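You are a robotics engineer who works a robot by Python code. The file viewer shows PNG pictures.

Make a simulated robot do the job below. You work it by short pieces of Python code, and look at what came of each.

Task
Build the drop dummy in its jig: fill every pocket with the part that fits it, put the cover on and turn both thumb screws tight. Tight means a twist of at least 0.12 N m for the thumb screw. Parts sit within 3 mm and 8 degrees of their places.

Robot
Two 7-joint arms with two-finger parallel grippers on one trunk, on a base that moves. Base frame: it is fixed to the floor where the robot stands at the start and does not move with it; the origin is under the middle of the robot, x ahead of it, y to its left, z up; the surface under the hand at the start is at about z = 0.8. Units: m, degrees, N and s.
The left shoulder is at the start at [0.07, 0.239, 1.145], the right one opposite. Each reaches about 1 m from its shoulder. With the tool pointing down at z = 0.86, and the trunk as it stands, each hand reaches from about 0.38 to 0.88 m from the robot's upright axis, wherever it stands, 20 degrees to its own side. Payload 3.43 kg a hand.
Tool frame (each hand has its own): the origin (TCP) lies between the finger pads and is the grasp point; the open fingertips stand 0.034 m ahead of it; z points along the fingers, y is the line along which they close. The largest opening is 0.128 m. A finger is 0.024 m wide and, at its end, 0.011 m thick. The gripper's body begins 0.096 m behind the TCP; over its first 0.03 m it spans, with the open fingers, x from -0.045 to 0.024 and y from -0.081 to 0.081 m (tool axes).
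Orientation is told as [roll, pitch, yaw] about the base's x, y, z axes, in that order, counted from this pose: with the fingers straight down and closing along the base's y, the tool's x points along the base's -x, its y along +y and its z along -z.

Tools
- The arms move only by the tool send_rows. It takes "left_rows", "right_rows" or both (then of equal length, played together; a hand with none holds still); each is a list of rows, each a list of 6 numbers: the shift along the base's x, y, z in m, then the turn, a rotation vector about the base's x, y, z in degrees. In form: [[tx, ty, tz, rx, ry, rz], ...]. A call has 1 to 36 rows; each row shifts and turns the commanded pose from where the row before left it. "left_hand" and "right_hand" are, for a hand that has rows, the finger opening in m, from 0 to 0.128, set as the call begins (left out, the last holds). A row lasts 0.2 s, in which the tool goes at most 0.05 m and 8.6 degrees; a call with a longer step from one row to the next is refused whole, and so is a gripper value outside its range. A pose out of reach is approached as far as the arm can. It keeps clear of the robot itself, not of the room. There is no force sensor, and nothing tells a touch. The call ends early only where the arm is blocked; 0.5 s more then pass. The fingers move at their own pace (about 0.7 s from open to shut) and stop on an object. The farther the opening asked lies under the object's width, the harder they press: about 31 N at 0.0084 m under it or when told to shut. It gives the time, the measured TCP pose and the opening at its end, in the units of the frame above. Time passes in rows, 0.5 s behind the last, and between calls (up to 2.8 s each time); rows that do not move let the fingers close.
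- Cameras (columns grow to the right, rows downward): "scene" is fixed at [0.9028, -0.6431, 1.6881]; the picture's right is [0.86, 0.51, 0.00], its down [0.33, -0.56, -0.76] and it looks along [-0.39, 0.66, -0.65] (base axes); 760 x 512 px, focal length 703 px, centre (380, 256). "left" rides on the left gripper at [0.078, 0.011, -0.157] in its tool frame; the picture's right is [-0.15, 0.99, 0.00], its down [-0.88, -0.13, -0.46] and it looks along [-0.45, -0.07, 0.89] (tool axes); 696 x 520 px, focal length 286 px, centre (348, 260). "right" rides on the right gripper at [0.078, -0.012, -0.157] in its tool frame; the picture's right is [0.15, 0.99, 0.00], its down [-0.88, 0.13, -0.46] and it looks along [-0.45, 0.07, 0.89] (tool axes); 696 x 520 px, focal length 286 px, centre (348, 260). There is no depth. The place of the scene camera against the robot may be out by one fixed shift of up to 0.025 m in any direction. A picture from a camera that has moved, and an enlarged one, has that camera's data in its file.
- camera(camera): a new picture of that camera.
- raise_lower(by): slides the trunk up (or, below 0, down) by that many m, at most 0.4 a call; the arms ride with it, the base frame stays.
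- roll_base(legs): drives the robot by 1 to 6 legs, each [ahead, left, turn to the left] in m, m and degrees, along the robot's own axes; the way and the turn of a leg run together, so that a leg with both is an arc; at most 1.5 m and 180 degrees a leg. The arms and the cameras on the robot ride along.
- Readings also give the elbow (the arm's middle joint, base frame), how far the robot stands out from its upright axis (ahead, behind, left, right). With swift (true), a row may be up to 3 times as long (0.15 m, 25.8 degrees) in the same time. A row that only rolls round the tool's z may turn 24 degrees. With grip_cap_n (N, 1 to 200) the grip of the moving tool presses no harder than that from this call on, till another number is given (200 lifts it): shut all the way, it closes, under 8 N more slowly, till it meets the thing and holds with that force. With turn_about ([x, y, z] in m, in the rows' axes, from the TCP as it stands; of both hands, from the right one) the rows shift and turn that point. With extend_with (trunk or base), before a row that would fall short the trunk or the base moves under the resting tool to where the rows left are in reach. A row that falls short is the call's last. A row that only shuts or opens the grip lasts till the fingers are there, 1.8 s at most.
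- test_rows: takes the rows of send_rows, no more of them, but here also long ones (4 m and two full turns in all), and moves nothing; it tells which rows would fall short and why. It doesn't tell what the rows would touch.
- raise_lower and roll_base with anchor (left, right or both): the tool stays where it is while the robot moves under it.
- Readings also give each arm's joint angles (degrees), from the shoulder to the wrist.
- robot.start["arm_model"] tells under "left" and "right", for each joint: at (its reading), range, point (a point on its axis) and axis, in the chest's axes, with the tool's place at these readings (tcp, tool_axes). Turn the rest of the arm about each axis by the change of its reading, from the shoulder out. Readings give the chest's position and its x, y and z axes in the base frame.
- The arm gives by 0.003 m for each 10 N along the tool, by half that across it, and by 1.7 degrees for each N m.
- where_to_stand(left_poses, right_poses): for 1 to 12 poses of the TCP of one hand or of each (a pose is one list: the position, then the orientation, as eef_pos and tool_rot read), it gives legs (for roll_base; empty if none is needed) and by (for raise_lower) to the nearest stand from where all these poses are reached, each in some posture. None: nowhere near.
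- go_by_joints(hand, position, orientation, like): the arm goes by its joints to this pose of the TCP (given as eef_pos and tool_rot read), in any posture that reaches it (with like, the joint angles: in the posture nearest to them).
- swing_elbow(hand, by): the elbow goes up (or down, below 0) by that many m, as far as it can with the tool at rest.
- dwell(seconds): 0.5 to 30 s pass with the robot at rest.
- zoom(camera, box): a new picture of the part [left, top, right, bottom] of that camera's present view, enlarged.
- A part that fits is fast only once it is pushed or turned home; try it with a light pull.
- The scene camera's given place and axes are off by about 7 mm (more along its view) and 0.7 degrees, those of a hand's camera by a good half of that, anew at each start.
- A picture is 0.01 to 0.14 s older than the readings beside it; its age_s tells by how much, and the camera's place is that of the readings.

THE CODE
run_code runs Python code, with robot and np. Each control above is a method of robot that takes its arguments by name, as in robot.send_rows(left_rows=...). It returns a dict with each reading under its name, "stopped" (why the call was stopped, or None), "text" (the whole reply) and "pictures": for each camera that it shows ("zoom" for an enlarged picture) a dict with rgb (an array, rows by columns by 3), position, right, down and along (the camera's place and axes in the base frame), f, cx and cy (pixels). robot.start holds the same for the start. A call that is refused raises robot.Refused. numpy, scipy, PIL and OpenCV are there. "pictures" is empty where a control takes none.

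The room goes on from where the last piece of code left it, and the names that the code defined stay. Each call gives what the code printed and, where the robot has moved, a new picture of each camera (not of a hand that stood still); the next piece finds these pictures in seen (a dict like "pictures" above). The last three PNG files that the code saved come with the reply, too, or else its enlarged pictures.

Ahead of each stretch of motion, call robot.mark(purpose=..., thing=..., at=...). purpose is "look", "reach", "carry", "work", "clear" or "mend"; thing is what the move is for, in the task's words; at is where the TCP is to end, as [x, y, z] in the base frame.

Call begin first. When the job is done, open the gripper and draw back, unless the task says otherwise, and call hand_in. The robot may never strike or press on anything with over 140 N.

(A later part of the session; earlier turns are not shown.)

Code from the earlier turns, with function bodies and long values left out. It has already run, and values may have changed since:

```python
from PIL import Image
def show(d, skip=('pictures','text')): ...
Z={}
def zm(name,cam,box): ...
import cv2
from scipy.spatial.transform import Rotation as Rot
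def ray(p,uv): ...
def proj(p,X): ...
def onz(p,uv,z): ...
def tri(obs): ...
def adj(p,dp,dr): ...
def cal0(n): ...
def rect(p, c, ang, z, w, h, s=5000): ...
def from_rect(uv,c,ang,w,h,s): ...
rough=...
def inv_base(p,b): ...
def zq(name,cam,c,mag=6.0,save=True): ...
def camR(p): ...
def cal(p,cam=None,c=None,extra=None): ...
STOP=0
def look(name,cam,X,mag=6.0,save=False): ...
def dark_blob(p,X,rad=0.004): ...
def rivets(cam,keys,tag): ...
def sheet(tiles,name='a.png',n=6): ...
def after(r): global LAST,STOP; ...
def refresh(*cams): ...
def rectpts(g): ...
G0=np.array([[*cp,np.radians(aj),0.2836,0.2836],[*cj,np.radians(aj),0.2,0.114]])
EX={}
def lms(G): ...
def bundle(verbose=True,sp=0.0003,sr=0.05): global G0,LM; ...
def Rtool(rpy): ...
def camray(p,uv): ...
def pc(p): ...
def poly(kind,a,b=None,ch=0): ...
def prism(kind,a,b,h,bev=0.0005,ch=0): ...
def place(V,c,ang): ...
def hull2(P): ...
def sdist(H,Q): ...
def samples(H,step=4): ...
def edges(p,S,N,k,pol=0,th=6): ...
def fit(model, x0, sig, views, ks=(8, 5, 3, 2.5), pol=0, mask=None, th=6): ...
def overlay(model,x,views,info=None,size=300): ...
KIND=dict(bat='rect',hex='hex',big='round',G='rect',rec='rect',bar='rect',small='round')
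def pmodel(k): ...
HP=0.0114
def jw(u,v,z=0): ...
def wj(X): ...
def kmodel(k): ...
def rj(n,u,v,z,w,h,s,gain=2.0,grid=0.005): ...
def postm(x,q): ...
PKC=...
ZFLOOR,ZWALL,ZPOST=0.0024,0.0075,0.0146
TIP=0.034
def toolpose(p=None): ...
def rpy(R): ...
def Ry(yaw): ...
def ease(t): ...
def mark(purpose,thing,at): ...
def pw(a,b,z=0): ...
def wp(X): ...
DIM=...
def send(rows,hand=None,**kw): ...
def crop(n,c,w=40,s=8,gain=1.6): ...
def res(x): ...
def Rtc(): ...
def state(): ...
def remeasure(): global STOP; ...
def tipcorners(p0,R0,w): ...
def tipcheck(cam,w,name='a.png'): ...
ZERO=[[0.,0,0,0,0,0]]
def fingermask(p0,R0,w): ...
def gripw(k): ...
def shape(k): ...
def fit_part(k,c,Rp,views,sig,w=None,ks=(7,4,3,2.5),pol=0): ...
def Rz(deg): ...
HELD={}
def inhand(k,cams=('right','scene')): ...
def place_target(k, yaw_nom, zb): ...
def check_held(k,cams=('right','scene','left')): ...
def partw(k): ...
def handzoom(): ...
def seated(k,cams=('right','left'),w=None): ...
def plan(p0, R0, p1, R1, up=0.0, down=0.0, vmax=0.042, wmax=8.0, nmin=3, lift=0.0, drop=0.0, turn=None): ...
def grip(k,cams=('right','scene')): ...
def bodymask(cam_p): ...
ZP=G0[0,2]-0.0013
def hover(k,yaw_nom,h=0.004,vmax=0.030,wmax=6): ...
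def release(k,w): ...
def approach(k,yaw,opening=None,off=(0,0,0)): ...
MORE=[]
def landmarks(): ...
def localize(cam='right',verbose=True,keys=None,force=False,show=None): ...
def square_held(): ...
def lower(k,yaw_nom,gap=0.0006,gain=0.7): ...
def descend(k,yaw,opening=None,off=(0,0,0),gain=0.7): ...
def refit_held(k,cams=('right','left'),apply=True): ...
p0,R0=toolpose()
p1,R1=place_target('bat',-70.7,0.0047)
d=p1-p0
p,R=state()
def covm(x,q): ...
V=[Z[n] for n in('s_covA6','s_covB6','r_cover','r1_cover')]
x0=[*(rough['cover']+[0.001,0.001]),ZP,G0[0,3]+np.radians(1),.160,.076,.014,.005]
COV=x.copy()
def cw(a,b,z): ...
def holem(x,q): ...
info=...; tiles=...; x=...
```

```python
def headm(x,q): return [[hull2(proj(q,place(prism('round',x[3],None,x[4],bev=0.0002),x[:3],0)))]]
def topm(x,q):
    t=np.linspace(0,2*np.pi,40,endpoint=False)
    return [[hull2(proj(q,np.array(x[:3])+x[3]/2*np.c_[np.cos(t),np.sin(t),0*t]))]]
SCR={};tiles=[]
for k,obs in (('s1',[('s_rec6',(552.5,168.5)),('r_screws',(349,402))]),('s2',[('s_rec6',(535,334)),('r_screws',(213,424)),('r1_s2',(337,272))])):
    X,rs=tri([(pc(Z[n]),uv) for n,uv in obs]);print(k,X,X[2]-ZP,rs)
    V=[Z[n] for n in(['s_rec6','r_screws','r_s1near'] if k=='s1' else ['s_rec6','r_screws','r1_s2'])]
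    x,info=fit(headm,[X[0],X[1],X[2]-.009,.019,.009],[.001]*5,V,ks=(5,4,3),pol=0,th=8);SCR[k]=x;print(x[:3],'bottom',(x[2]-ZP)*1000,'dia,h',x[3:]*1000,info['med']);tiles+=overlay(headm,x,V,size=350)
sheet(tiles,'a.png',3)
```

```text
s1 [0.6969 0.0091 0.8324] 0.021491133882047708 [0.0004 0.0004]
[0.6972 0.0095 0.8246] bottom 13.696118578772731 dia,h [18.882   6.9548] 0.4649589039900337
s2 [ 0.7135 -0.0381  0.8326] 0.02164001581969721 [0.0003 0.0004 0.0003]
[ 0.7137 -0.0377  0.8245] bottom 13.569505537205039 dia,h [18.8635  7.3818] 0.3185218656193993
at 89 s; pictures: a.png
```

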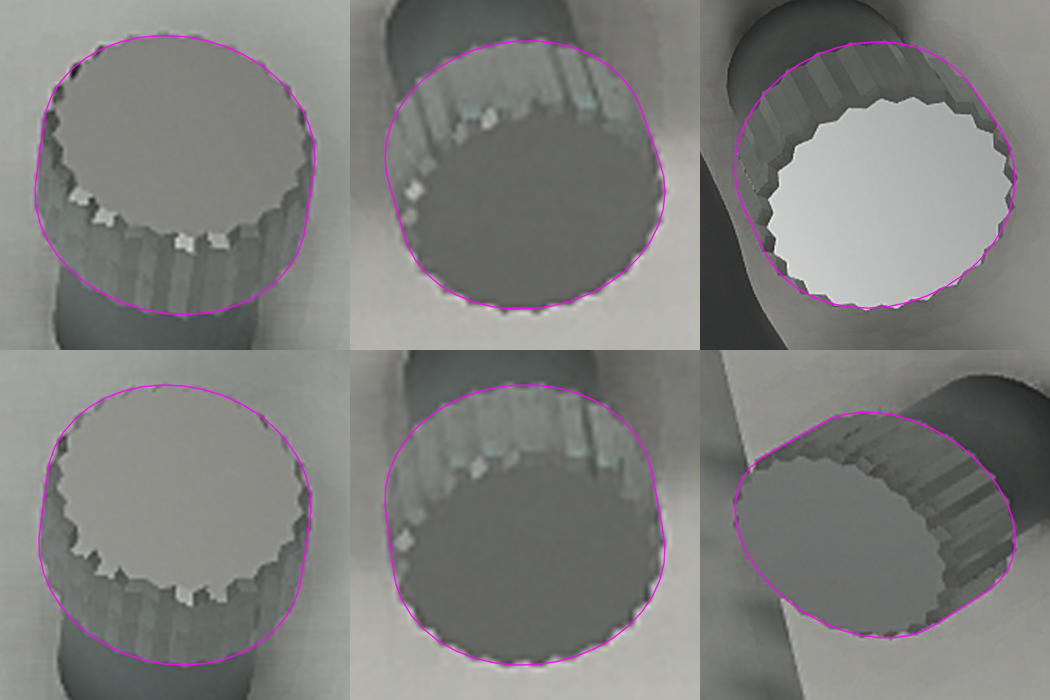

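```python
HC=0.015
cc=np.r_[COV[:2],ZP];ca=np.degrees(COV[3])
CV=prism('rect',.160,.076,HC,bev=0.0003,ch=0.005)
p0,R0=toolpose();p1=cc+[0,0,HC+0.025+TIP]
mark('reach','cover',cc+[0,0,HC-0.0105+TIP])
rows=plan(p0,R0,p1,Ry(ca-180),up=0.045,down=0.04,lift=0.014,drop=0.003)
t=robot.test_rows(right_rows=rows)['text'];print(t)
if 'every row' in t:
    send(rows);localize();p,R=state();print('err',(p-p1)*1000,rpy(R)[2]-(ca-180))
    localize('left',verbose=False)
    ps=look('s_all','scene',jw(0,0,.01));pl=look('l_all','left',jw(0,0,.01),mag=5)
    ims=[]
    for p in(ps,pl):
        s_=1.6;im=cv2.resize(p['rgb'],None,fx=s_,fy=s_,interpolation=cv2.INTER_CUBIC);im=(255*(im/255.)**0.75).astype(np.uint8)
        for k in PKC:
            P=poly(KIND[k],DIM[k][0]-0.0004,None if DIM[k][1] is None else DIM[k][1]-0.0004);T=place(np.c_[P,np.full(len(P),HP-0.0003)],jw(*PKC[k],ZFLOOR),G0[1,3])
            S,_=samples(hull2(proj(pc(p),T)),5)
            for a in S: cv2.circle(im,tuple(int(v) for v in np.round((a*s_-.5)*16)),12,(255,0,255),-1,cv2.LINE_AA,4)
        ims.append(im)
    Image.fromarray(ims[0]).save('a.png');Image.fromarray(ims[1]).save('b.png')
```

```text
every row is in reach
{'t': 92.8, 'stopped': None, 'right_eef_pos': [0.5091, -0.0306, 0.8776], 'right_tool_rot': [0.5, 0.2, -69.8], 'right_width': 0.028, 'right_joint angles': [80.3, 68.3, -84.3, 126.7, -95.4, 89.0, -32.5]}
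right rivets ['D'] max px 0.01 []  EX [-0.514  -1.0482 -0.3335] [-0.0038  0.0041 -0.0063]
tool [ 0.5067 -0.032   0.8822] [  0.4556   0.1954 -69.6835]  reading-tool mm [ 2.3642  1.3532 -4.6061]
err [-0.8517 -2.2291 -2.7135] 0.025355019373861865
at 93 s; pictures: scene, right, a.png, b.png
```

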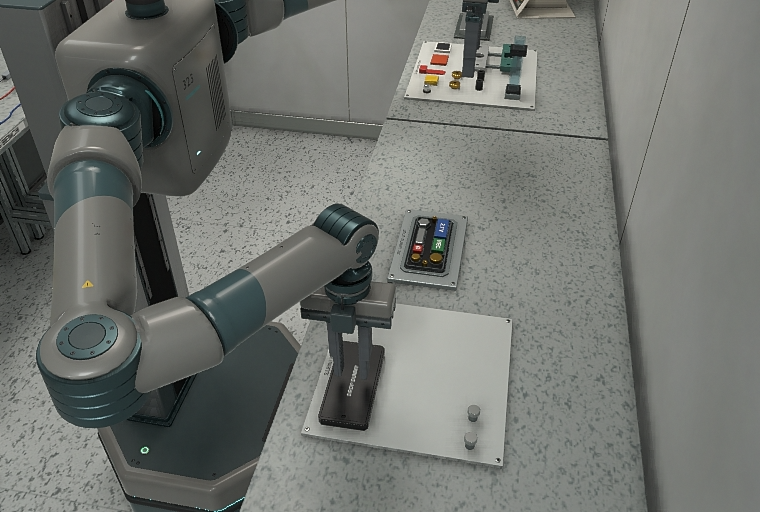

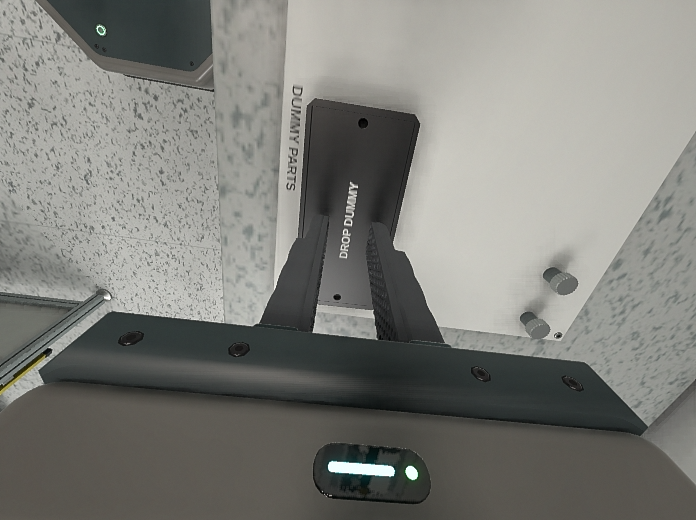

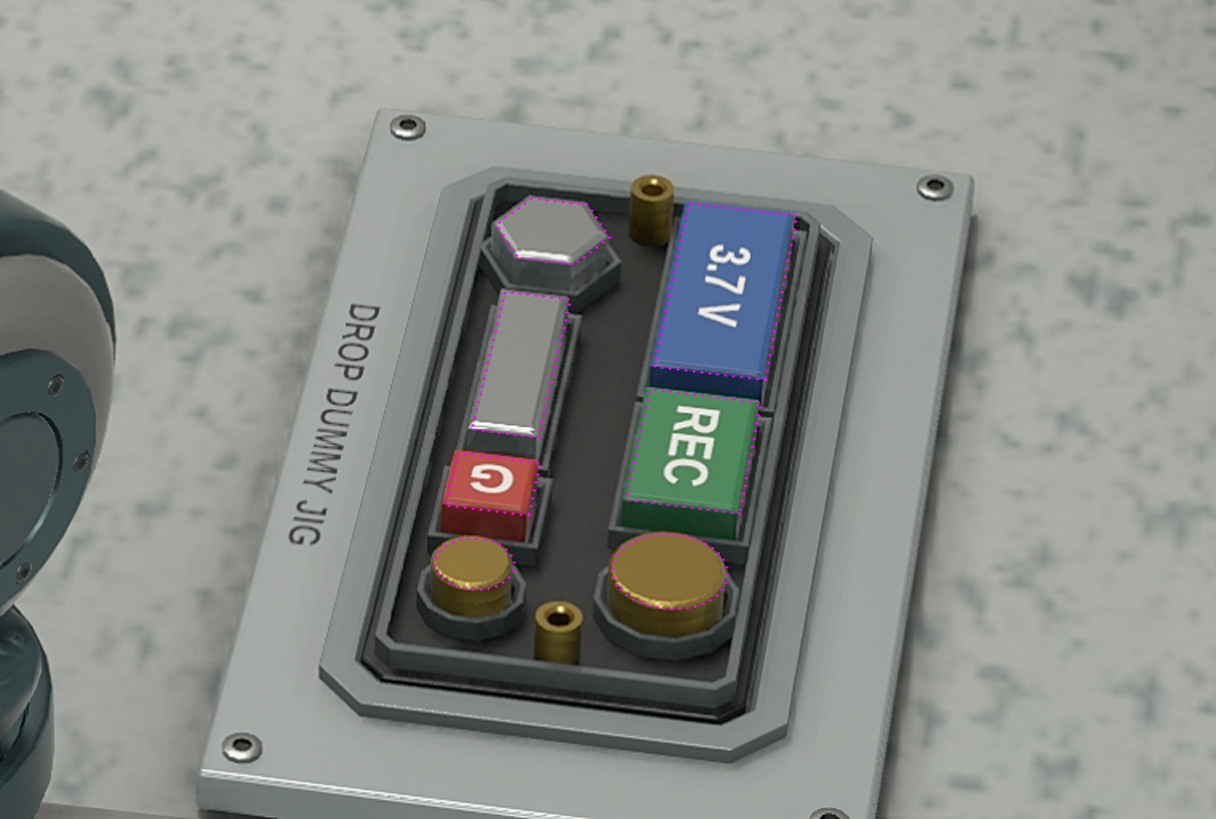

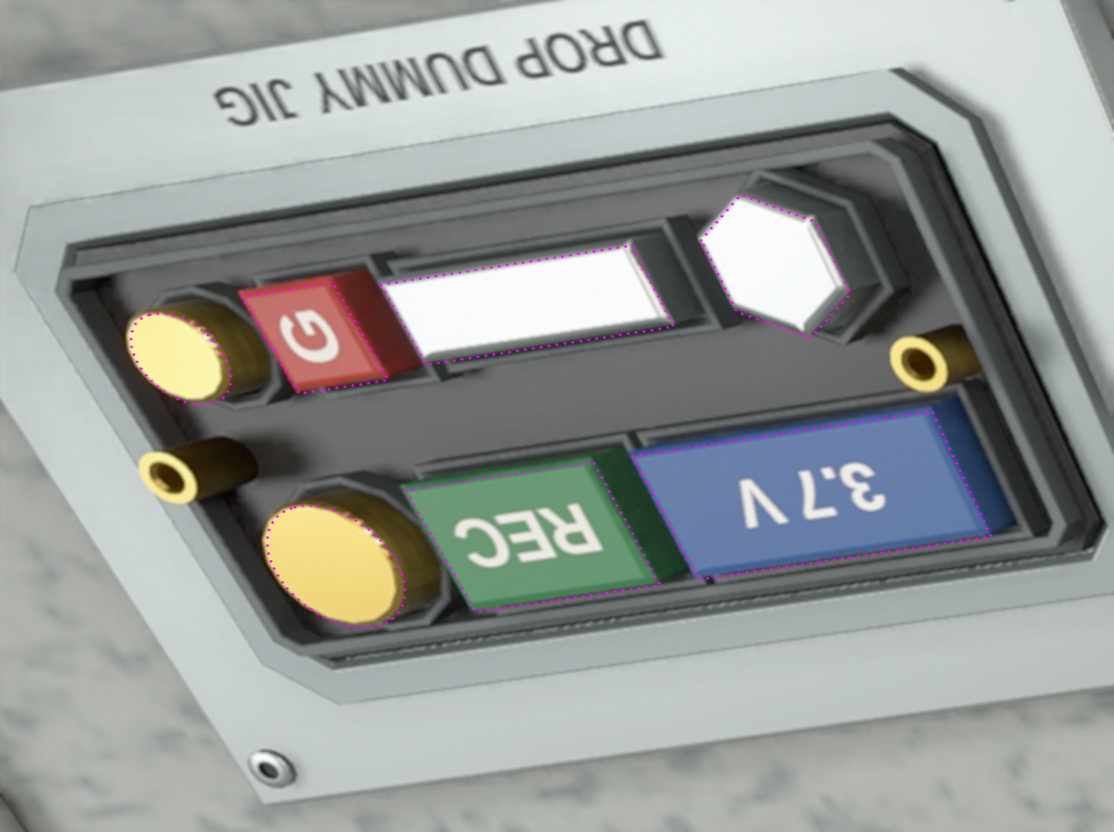

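```python
MORE[:]=[('hole',cw(a,0,.01485),(lambda q,a=a:holem([a,0,.01485,.0033],q)[0]),1) for a in(-.07,.07)]
localize(show='b.png');p0,R0=state()
p1=cc+[0,0,HC-0.0105+TIP];print('to go',(p1-p0)*1000)
pa=p1.copy();pa[:2]=p0[:2]+0.75*(p1-p0)[:2]
rows=plan(p0,R0,pa,Ry(ca-180),vmax=0.009);print(np.array(rows)[:,2])
send(rows,hand=0.092);localize();p,R=state();print('err',(p-p1)*1000,rpy(R)[2]-(ca-180))
```

```text
right rivets ['D'] max px 0.14 ['hole'] edge med 1.20 EX [ 0.1053 -0.681  -0.7081] [-0.001   0.0046 -0.1016]
tool [ 0.5072 -0.0316  0.8818] [  0.4561   0.1983 -69.7788]  reading-tool mm [ 1.8549  1.041  -4.228 ]
to go [  0.3424   1.917  -32.4084]
[-0.002  -0.006  -0.0087 -0.0087 -0.0052 -0.0017]
{'t': 94.4, 'stopped': None, 'right_eef_pos': [0.5084, -0.0281, 0.8458], 'right_tool_rot': [-0.1, 0.1, -69.7], 'right_width': 0.0922, 'right_joint angles': [77.0, 67.2, -85.6, 125.6, -98.6, 86.6, -32.5]}
right rivets [] max px -1.00 ['hole'] edge med 0.99 EX [ 0.7145 -0.2847  3.688 ] [-0.0004 -0.001  -0.    ]
tool [ 0.507  -0.0283  0.8532] [ -0.2889  -0.0374 -69.7835]  reading-tool mm [ 1.395   0.2194 -7.394 ]
err [-0.5825  1.4047  3.7744] -0.07467978865776104
at 94 s; pictures: scene, right, b.png
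```

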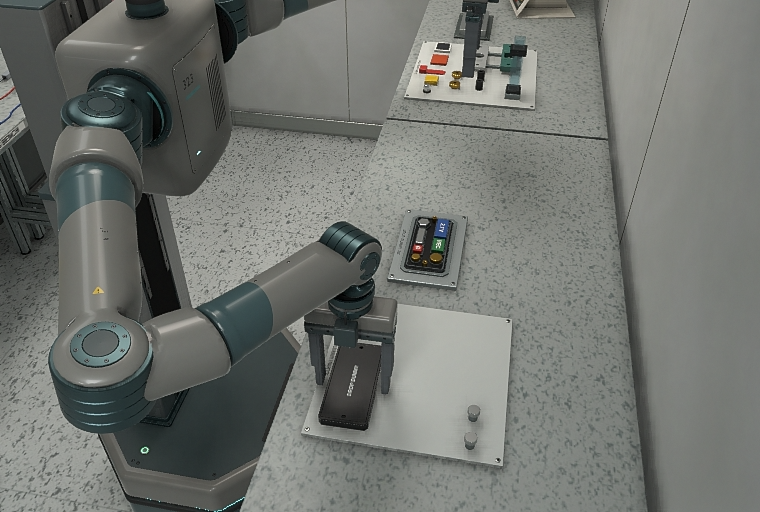

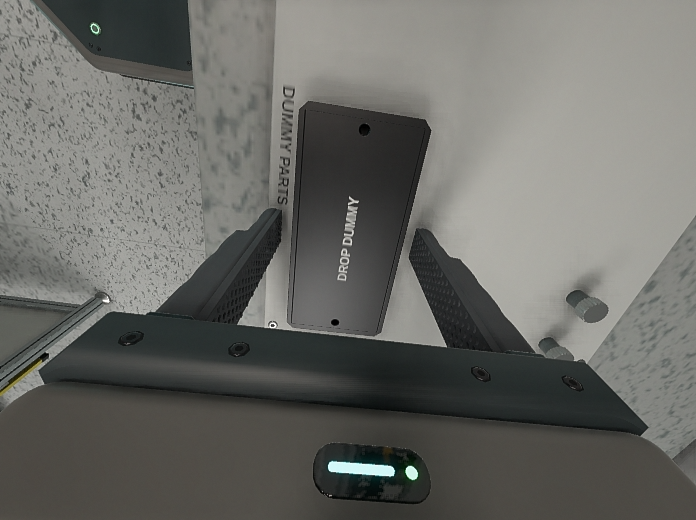

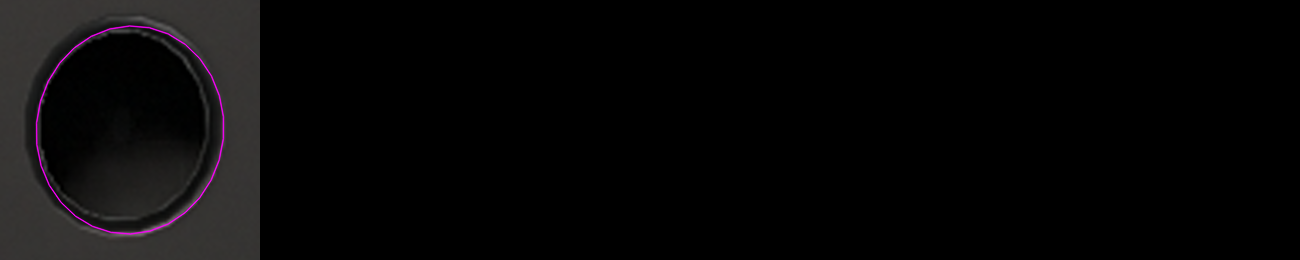

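```python
def bodymask(cam_p):
    def m(q,S):
        v=(S[:,1]-q['cy'])/q['f']*285.8+260;u=(S[:,0]-q['cx'])/q['f']*285.8+348
        return v<310+(u-108)*0.105
    return m
CVW=place(CV,cc,COV[3])
MORE[:]=[('cov',cw(a,b,.015),(lambda q:[hull2(proj(q,CVW))]),1) for a,b in((.07,.03),(.07,-.03),(-.04,.02),(-.04,-.02))]
localize(show='b.png');p,R=state();print('err',(p-p1)*1000,rpy(R)[2]-(ca-180),'depth',(ZP+HC-p[2]+TIP)*1000)
sheet(tipcheck('scene',0.0924)[2:]+tipcheck('right',0.0924)[:2],n=4)
```

```text
right rivets [] max px -1.00 ['cov', 'cov', 'cov'] edge med 0.20 EX [ 1.08   -0.7713  0.9551] [0.0804 0.003  0.005 ]
tool [ 0.5074 -0.0286  0.8504] [ -0.2648   0.0399 -69.7785]  reading-tool mm [ 1.0344  0.4847 -4.5648]
err [-0.2219  1.1393  0.9452] -0.06964255703188371 depth 9.554827364984003
Traceback (most recent call last):
  File "code73", line 10, in <module>
    sheet(tipcheck('scene',0.0924)[2:]+tipcheck('right',0.0924)[:2],n=4)
                                       ~~~~~~~~^^^^^^^^^^^^^^^^
  File "code26", line 9, in tipcheck
    uv=proj(pc(p),tipcorners(p0,R0,w));return [crop('tmp',c,gain=1.3) for c in uv]
                                               ~~~~^^^^^^^^^^^^^^^^^^
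  File "code23", line 5, in crop
    t=cv2.resize(im[y+w//2:y+w//2+w,x+w//2:x+w//2+w],None,fx=s,fy=s,interpolation=cv2.INTER_CUBIC);t=np.clip(t*gain,0,255).astype(np.uint8)
cv2.error: OpenCV(4.12.0) /io/opencv/modules/imgproc/src/resize.cpp:4208: error: (-215:Assertion failed) !ssize.empty() in function 'resize'
at 94 s; pictures: b.png
```

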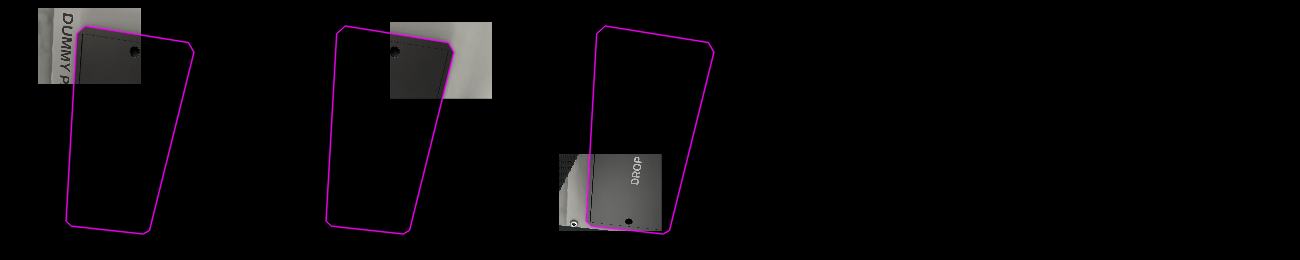

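```python
send(ZERO,hand=0.068)
MORE[:]=[]
def cover_views(cams,c,Rp):
    V=[]
    for cam in cams:
        pts=((.06,.022),(.06,-.022),(-.045,.015),(-.045,-.015)) if cam=='right' else ((.035,0),(-.04,0))
        for a,b in pts: V.append(look(f'{cam[0]}{STOP}_cov{len(V)}',cam,c+Rp@[a,b,.012]))
    return V
def fit_cover(c,Rp,V,sig,ks=(10,6,4,3,2.5),pol=1):
    p0,R0=toolpose();fm=fingermask(p0,R0,LAST['right_width']);bm=bodymask(None)
    def m(x,q): return [[hull2(proj(q,CV@(Rot.from_rotvec(x[3:6]).as_matrix()@Rp).T+c+x[:3]))]]
    x,info=fit(m,np.zeros(6),sig,V,ks=ks,pol=pol,th=10,mask=lambda q,S:fm(q,S)&(bm(q,S) if q['cam']=='right' else True))
    tiles=[]
    for p in V:
        im=(255*(p['rgb']/255.)**0.7).astype(np.uint8);S,_=samples(m(x,pc(p))[0][0],12)
        for a in S:
            if abs(a).max()<2000: cv2.circle(im,tuple(int(v) for v in np.round((a-.5)*16)),22,(255,0,255),-1,cv2.LINE_AA,4)
        tiles.append(cv2.resize(im,(464,346),interpolation=cv2.INTER_AREA))
    return c+x[:3],Rot.from_rotvec(x[3:6]).as_matrix()@Rp,x,info,tiles
# the cover as the scene camera sees it, then the hand against it
EX[('right',STOP)]=np.zeros(6)
Vs=cover_views(('scene',),cc,Rz(ca))
c2,R2,x,info,t1=fit_cover(cc,Rz(ca),Vs,[.002,.002,1e-5,1e-5,1e-5,.02]);print('cover moved',x[:3]*1000,np.degrees(x[5]),info['med'])
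CVW=CV@R2.T+c2
MORE[:]=[('cov',c2+R2@[a,b,.015],(lambda q:[hull2(proj(q,CVW))]),1) for a,b in((.07,.03),(.07,-.03),(-.035,.02),(-.035,-.02))]
localize();p0,R0=state();MORE[:]=[]
HELD.update(k='cover',t=R0.T@(c2-p0),R=R0.T@R2);print(HELD['t']*1000,Rot.from_matrix(HELD['R']@np.diag([1.,-1,-1])).as_euler('xyz',degrees=True))
Vr=cover_views(('right',),c2,R2);_,_,x,info,t2=fit_cover(c2,R2,Vr,[.001,.001,.001,.005,.005,.01],ks=(4,3,2.5));print(x[:3]*1000,np.degrees(x[3:]),info['med'])
sheet(t1+t2,'a.png',3)
```

```text
{'t': 95.1, 'stopped': None, 'right_eef_pos': [0.5087, -0.0276, 0.8457], 'right_tool_rot': [-0.2, 0.1, -69.7], 'right_width': 0.0752, 'right_joint angles': [77.0, 67.1, -85.6, 125.5, -98.5, 86.7, -32.4]}
cover moved [0.7234 0.1843 0.0011] 0.017014108918100488 0.10481925161695083
right rivets [] max px -1.00 ['cov', 'cov', 'cov', 'cov'] edge med 0.15 EX [-0.2728 -1.5239 -0.3888] [ 0.0468  0.0056 -0.007 ]
tool [ 0.508  -0.0284  0.8499] [ -0.2992   0.0414 -69.7712]  reading-tool mm [ 0.6653  0.7618 -4.2111]
[-1.229   0.0555 38.9897] [-0.2991 -0.0418 -0.0792]
[-0.0046 -0.0198 -0.0307] [-0.1225  0.0876 -0.0022] 0.05697888012478036
at 95 s; pictures: scene, right, a.png
```

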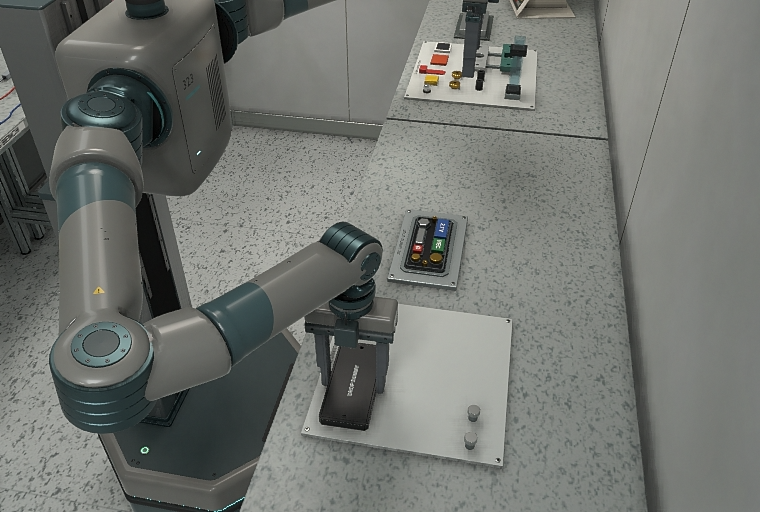

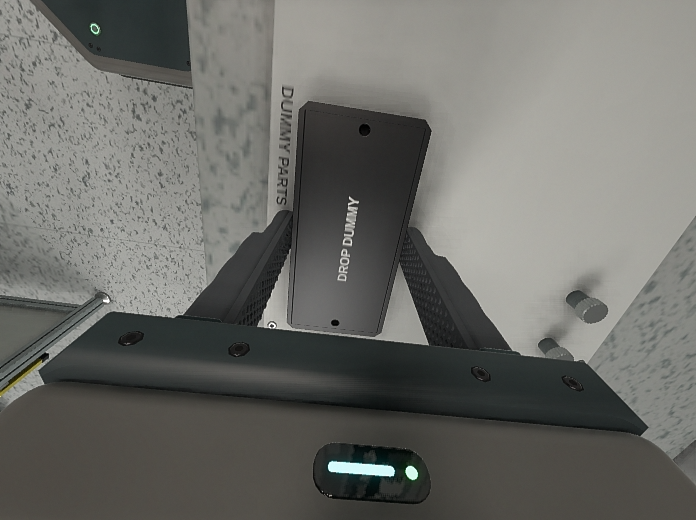

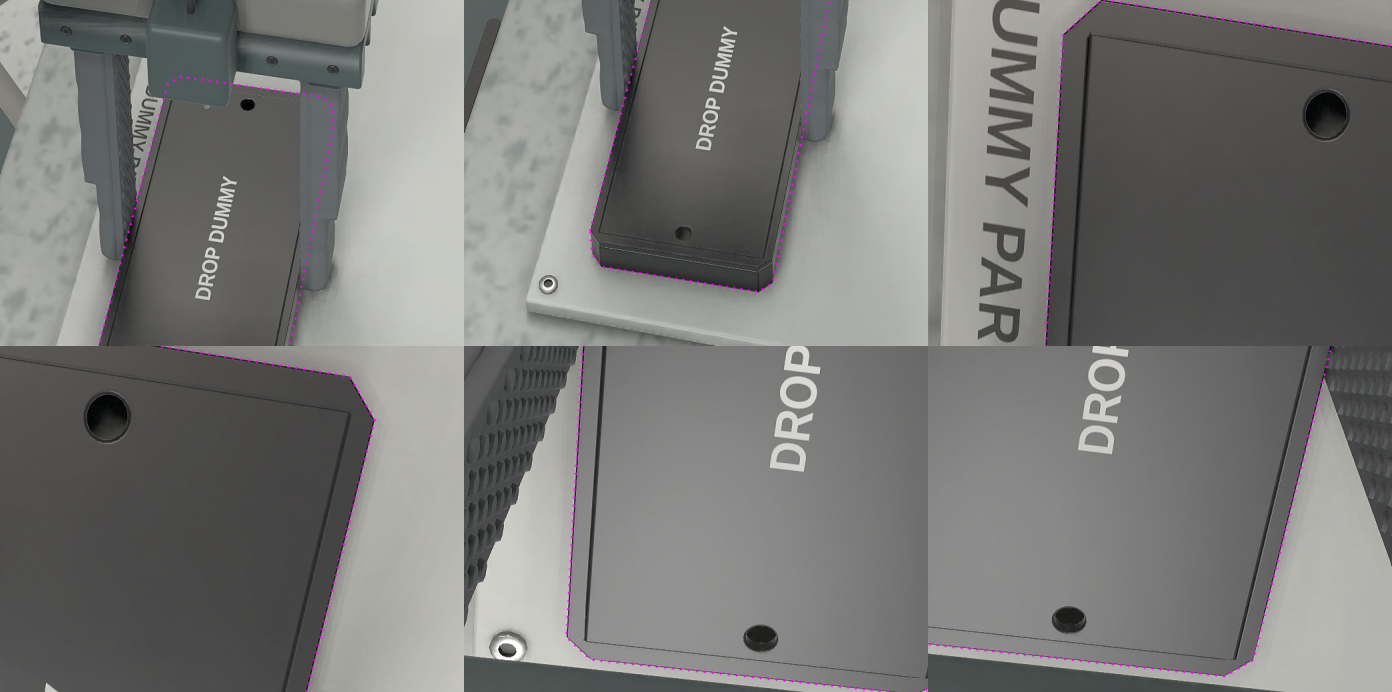

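```python
def cover_target(zb):
    Rt=Rz(np.degrees(G0[1,3]))@HELD['R'].T
    return jw(0,0,zb)-Rt@HELD['t'],Rt
p0,R0=toolpose();p1,R1=cover_target(0.0115);print(rpy(R1))
mark('carry','cover',cover_target(ZFLOOR)[0])
send(plan(p0,R0,p1,R1,up=0.035,down=0.035,lift=0.012,drop=0.016,vmax=0.03));localize();localize('left',verbose=False);p0,R0=state()
def cover_state(cams=('right',),apply=True,sig=[.0006,.0006,.0006,.005,.005,.005]):
    p0,R0=toolpose();c=p0+R0@HELD['t'];Rp=R0@HELD['R']
    V=cover_views(cams,c,Rp);c2,R2,x,info,t=fit_cover(c,Rp,V,sig,ks=(6,4,3,2.5),pol=1)
    print('refit',x[:3]*1000,np.degrees(x[3:]),info['med'],info['n'])
    if apply: HELD.update(t=R0.T@(c2-p0),R=R0.T@R2)
    print('cover in jig mm',wj(c2)*1000,'rot (u,v,z) deg',Rot.from_matrix(Rz(-np.degrees(G0[1,3]))@R2).as_rotvec(degrees=True));return t
t=cover_state(apply=False);sheet(t,'a.png',2)
print('by the earlier grip',wj(p0+R0@HELD['t'])*1000,Rot.from_matrix(Rz(-np.degrees(G0[1,3]))@R0@HELD['R']).as_rotvec(degrees=True))
```

```text
[ -0.2992   0.0414 -70.8278]
{'t': 99.8, 'stopped': None, 'right_eef_pos': [0.4546, 0.3448, 0.8603], 'right_tool_rot': [0.1, 0.1, -70.7], 'right_width': 0.0752, 'right_joint angles': [81.2, 15.2, -87.9, 102.9, -98.6, 91.4, -2.4]}
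right rivets ['J1', 'J2', 'J3', 'J4'] max px 0.18 []  EX [0.0638 0.6647 0.0894] [ 0.0031  0.0228 -0.0999]
tool [0.4527 0.3443 0.8639] [  0.0224   0.1149 -70.8153]  reading-tool mm [ 1.9452  0.4611 -3.6489]
refit [-0.0568  0.0824  0.0015] [-0.1661  0.0691 -0.0098] 0.11564858483460229 1170
cover in jig mm [ 0.7448  0.4428 10.7365] rot (u,v,z) deg [-0.2016  0.0609  0.0025]
by the earlier grip [ 0.6483  0.4163 10.735 ] [-0.3217 -0.0731  0.012 ]
at 100 s; pictures: scene, right, a.png
```

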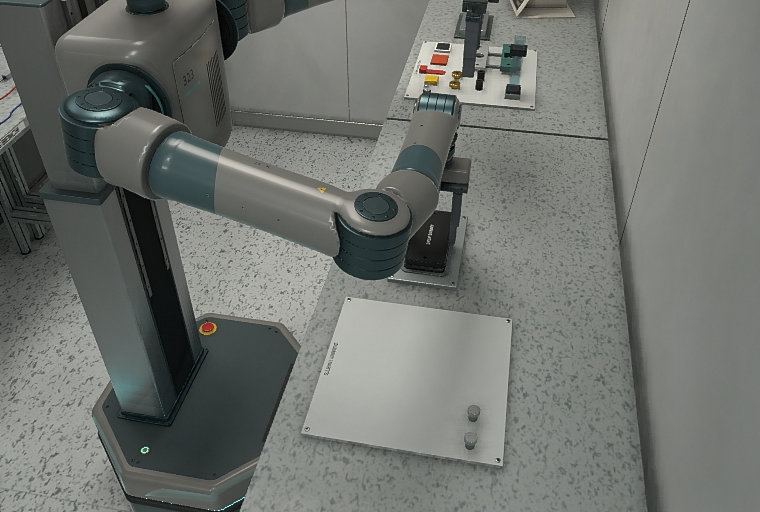

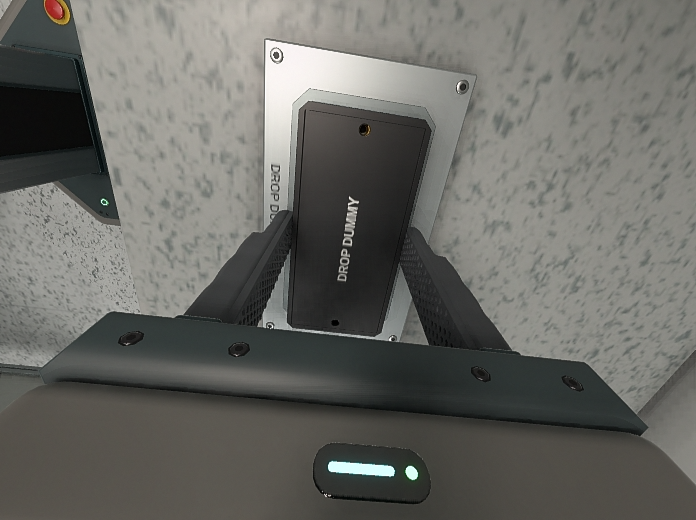

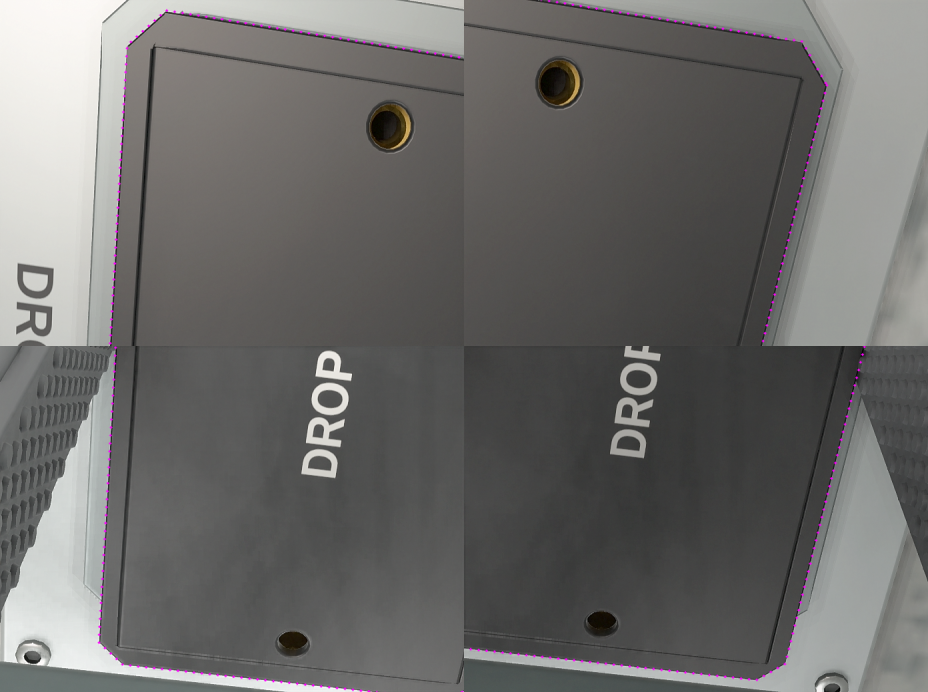

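```python
t=cover_state(apply=True)
p0,R0=toolpose();p1,R1=cover_target(0.0045);d=p1-p0;rv=0.6*np.degrees(Rot.from_matrix(R1@R0.T).as_rotvec());rv[2]=0
print(d*1000,rv)
rows=[[float(x) for x in [*(0.7*d[:2]*f),d[2]*g,*(rv*f)]] for f,g in((.7,.1),(.3,.2),(0,.25),(0,.25),(0,.2))]
send(rows);localize();state();t=cover_state(apply=False);sheet(t,'a.png',2)
```

```text
refit [-0.0567  0.0821  0.0013] [-0.1662  0.0695 -0.0098] 0.11674369054278344 1170
cover in jig mm [ 0.7445  0.4428 10.7362] rot (u,v,z) deg [-0.2013  0.0609  0.0025]
[ 0.8066 -0.5508 -6.2352] [-0.0053  0.1261  0.    ]
{'t': 101.3, 'stopped': None, 'right_eef_pos': [0.4554, 0.3433, 0.8541], 'right_tool_rot': [-0.6, 0.0, -70.7], 'right_width': 0.0752, 'right_joint angles': [80.8, 15.2, -88.1, 102.2, -98.6, 91.2, -3.0]}
right rivets ['J1', 'J3'] max px 0.16 []  EX [-1.0628 -0.2     0.3577] [-0.0032  0.0115 -0.0718]
tool [0.4534 0.3436 0.8588] [ -0.5895  -0.0758 -70.809 ]  reading-tool mm [ 2.033  -0.2652 -4.6635]
refit [ 0.0407 -0.0853 -0.0328] [0.0671 0.0018 0.007 ] 0.06135713223129713 1146
cover in jig mm [-0.444   0.4317  5.5236] rot (u,v,z) deg [0.3903 0.187  0.0169]
at 101 s; pictures: scene, right, a.png
```

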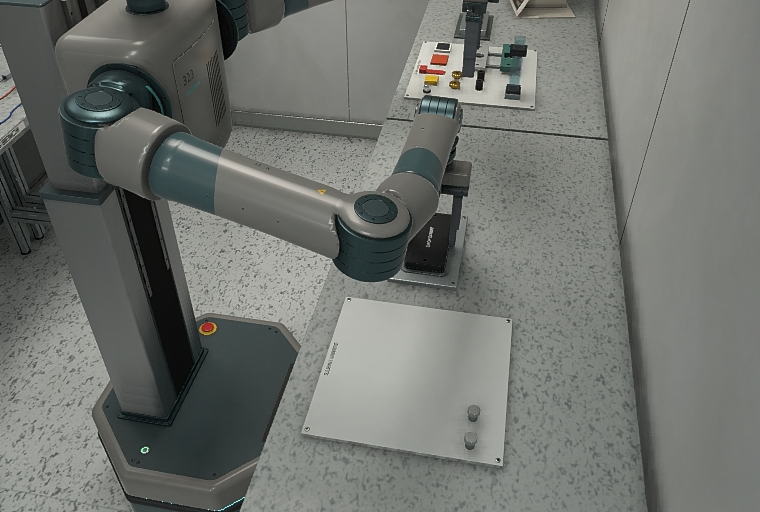

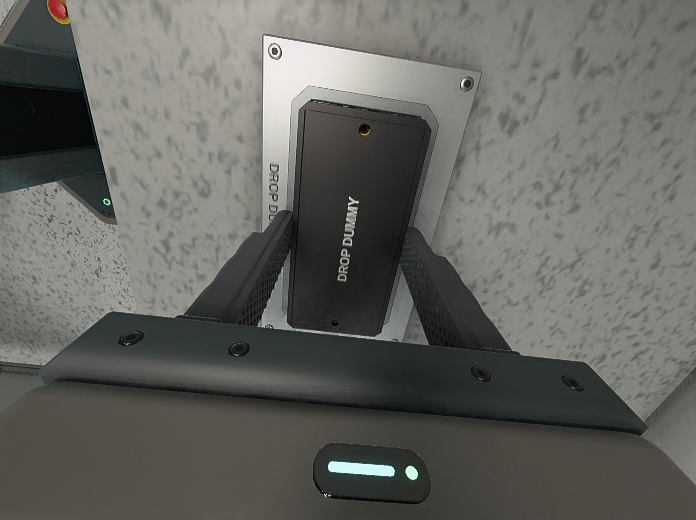

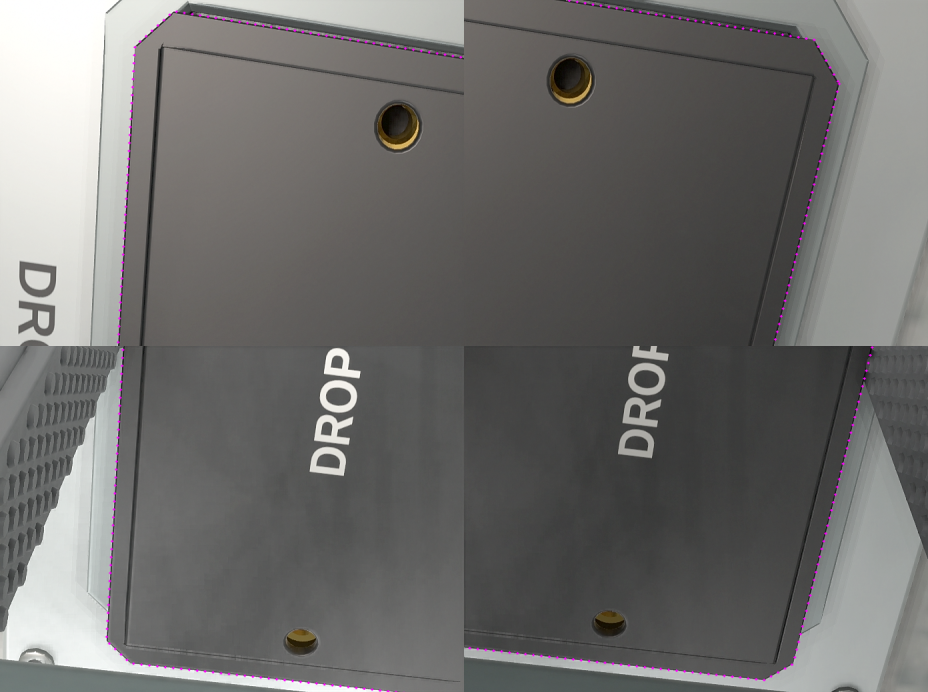

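```python
p0,R0=toolpose();c=p0+R0@HELD['t'];d=jw(0,0,ZFLOOR-0.0015)-c;print(d*1000)
rows=[[float(x) for x in [*(0.6*d[:2]*f),d[2]*g,0,0,0]] for f,g in((.7,.3),(.3,.4),(0,.3))]
send(rows);localize();state();t=cover_state(apply=False);sheet(t,'a.png',2)
localize('left',verbose=False)
_=look('s_cov','scene',jw(-.03,0,.01),save=True);_=look('l_cov','left',jw(.04,0,.01),save=True)
```

```text
[ 0.3019  0.4761 -4.6564]
{'t': 102.1, 'stopped': None, 'right_eef_pos': [0.4545, 0.3444, 0.8525], 'right_tool_rot': [-0.2, 0.1, -70.8], 'right_width': 0.0752, 'right_joint angles': [80.6, 15.2, -88.3, 102.2, -99.0, 91.0, -3.0]}
right rivets ['J1', 'J3'] max px 0.01 []  EX [-0.0895  1.447   0.0949] [ 0.005   0.0004 -0.0008]
tool [0.4536 0.3436 0.8562] [ -0.3991  -0.0877 -70.8015]  reading-tool mm [ 0.8655  0.8471 -3.7496]
refit [ 0.0358 -0.0901 -0.0245] [0.0829 0.0024 0.0074] 0.06211252794498279 1158
cover in jig mm [-0.5549  0.0597  3.0172] rot (u,v,z) deg [0.1953 0.1839 0.0245]
at 102 s; pictures: scene, a.png, s_cov.png, l_cov.png
```

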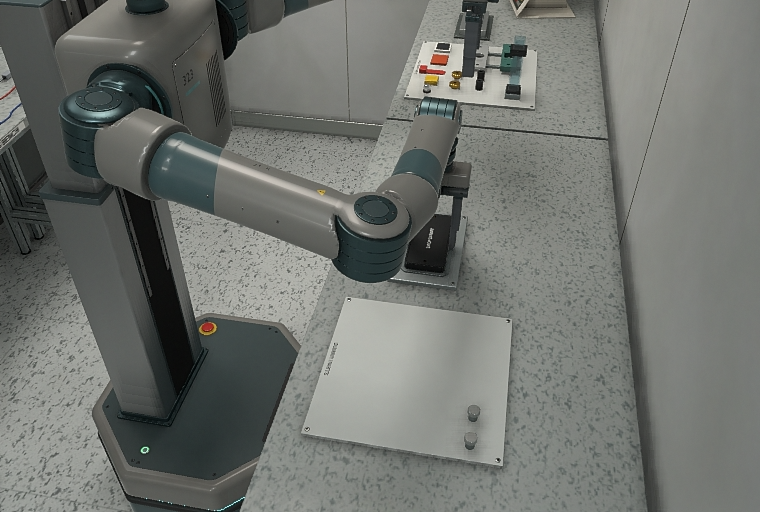

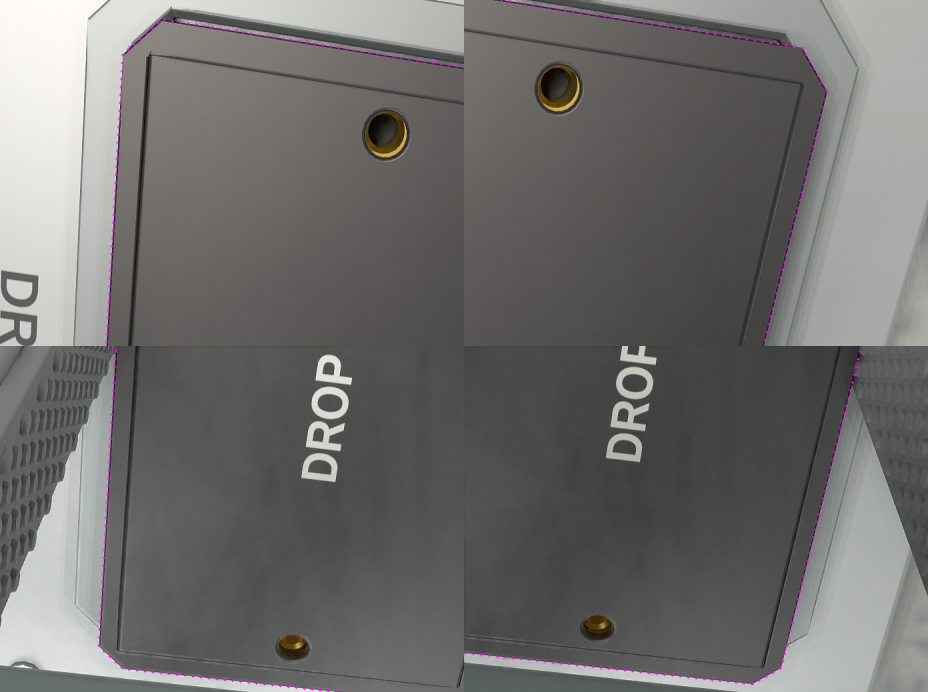

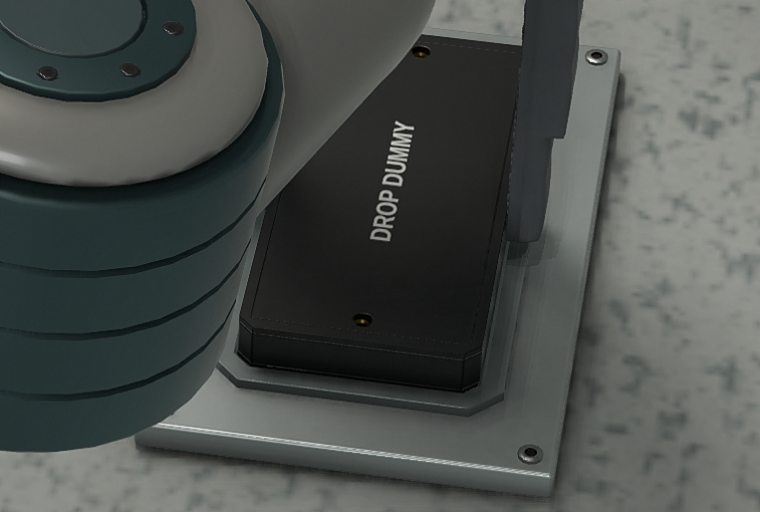

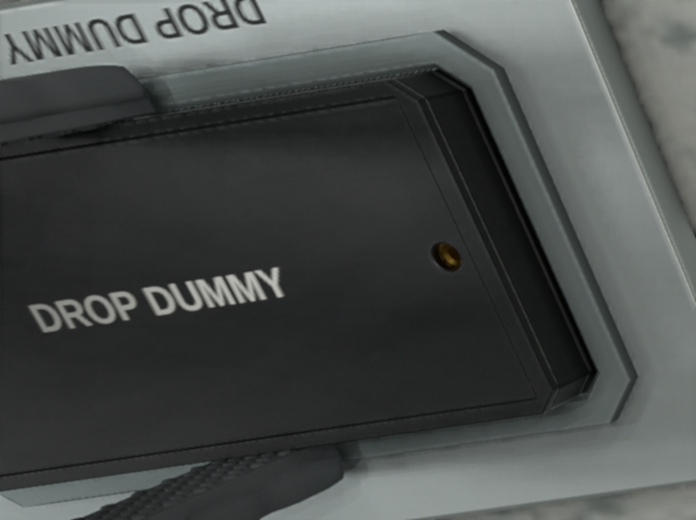

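```python
eu=np.array([np.cos(G0[1,3]),np.sin(G0[1,3]),0]);ev=np.array([-eu[1],eu[0],0])
d=eu*0.0005
send([[float(d[0]),float(d[1]),0.0016,0,0,0]]);localize();state();t=cover_state(apply=False);sheet(t,'a.png',2)
```

```text
{'t': 102.4, 'stopped': None, 'right_eef_pos': [0.4545, 0.3444, 0.8525], 'right_tool_rot': [-0.2, 0.1, -70.8], 'right_width': 0.0752, 'right_joint angles': [80.6, 15.2, -88.3, 102.2, -99.0, 91.0, -3.0]}
right rivets ['J1', 'J3'] max px 0.02 []  EX [0.0003 1.4557 0.0416] [ 0.0053 -0.0007  0.0049]
tool [0.4537 0.3436 0.8562] [ -0.3857  -0.0929 -70.7932]  reading-tool mm [ 0.8276  0.8346 -3.7057]
refit [ 0.0319 -0.0887 -0.0218] [0.0826 0.0032 0.0075] 0.0601966647574237 1159
cover in jig mm [-0.5566  0.0137  2.976 ] rot (u,v,z) deg [0.1827 0.1892 0.0329]
at 102 s; pictures: scene, a.png
```

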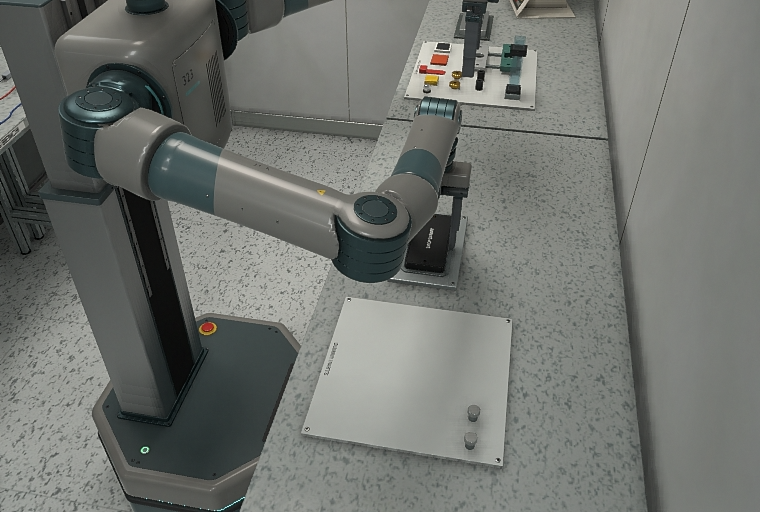

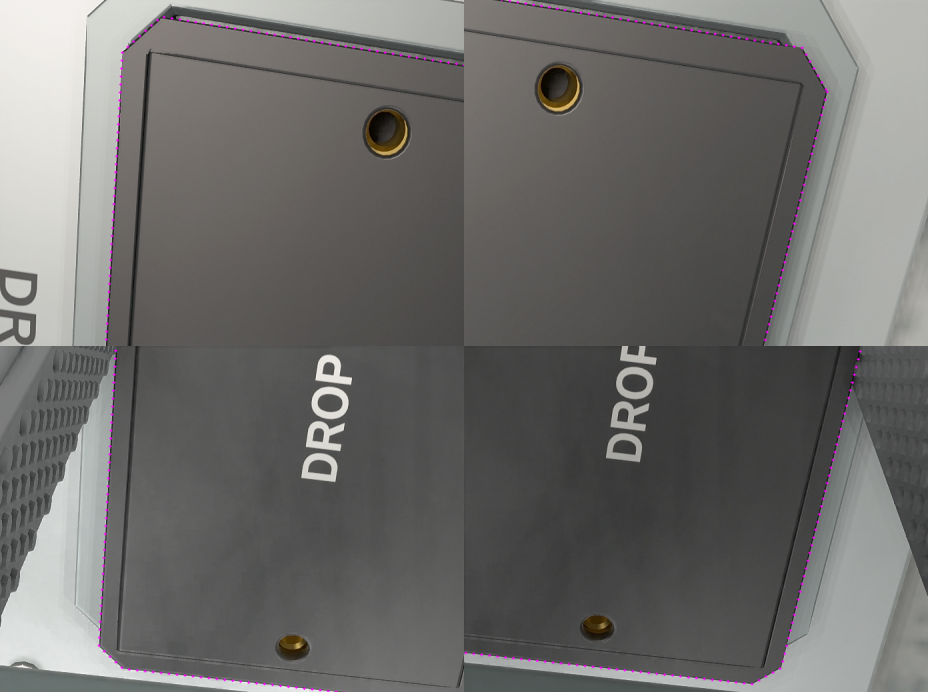

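```python
print(wj(pc(Z['r_jigN'])['position']),wj(pc(Z['r1_jigA'])['position']),wj(pc(Z['l1_jigA'])['position']),wj(pc(Z['s_jig6'])['position']))
ims=[rj(n,-.082,-.012,0.003,.028,.006,45000,gain=2.0,grid=0.001) for n in('s_jig6','r1_jigA','l_all','s_cov')]
Image.fromarray(np.vstack(ims)).save('a.png')
ims=[rj(n,.082,-.012,0.003,.028,.006,45000,gain=2.0,grid=0.001) for n in('l_jigB','l_all','l_cov')]
Image.fromarray(np.vstack(ims)).save('b.png')
```

```text
[-0.0603 -0.0081  0.2003] [-0.1426  0.1064  0.3975] [0.3699 0.046  0.4073] [-1.0645 -0.1041  0.8767]
at 102 s; pictures: a.png, b.png
```

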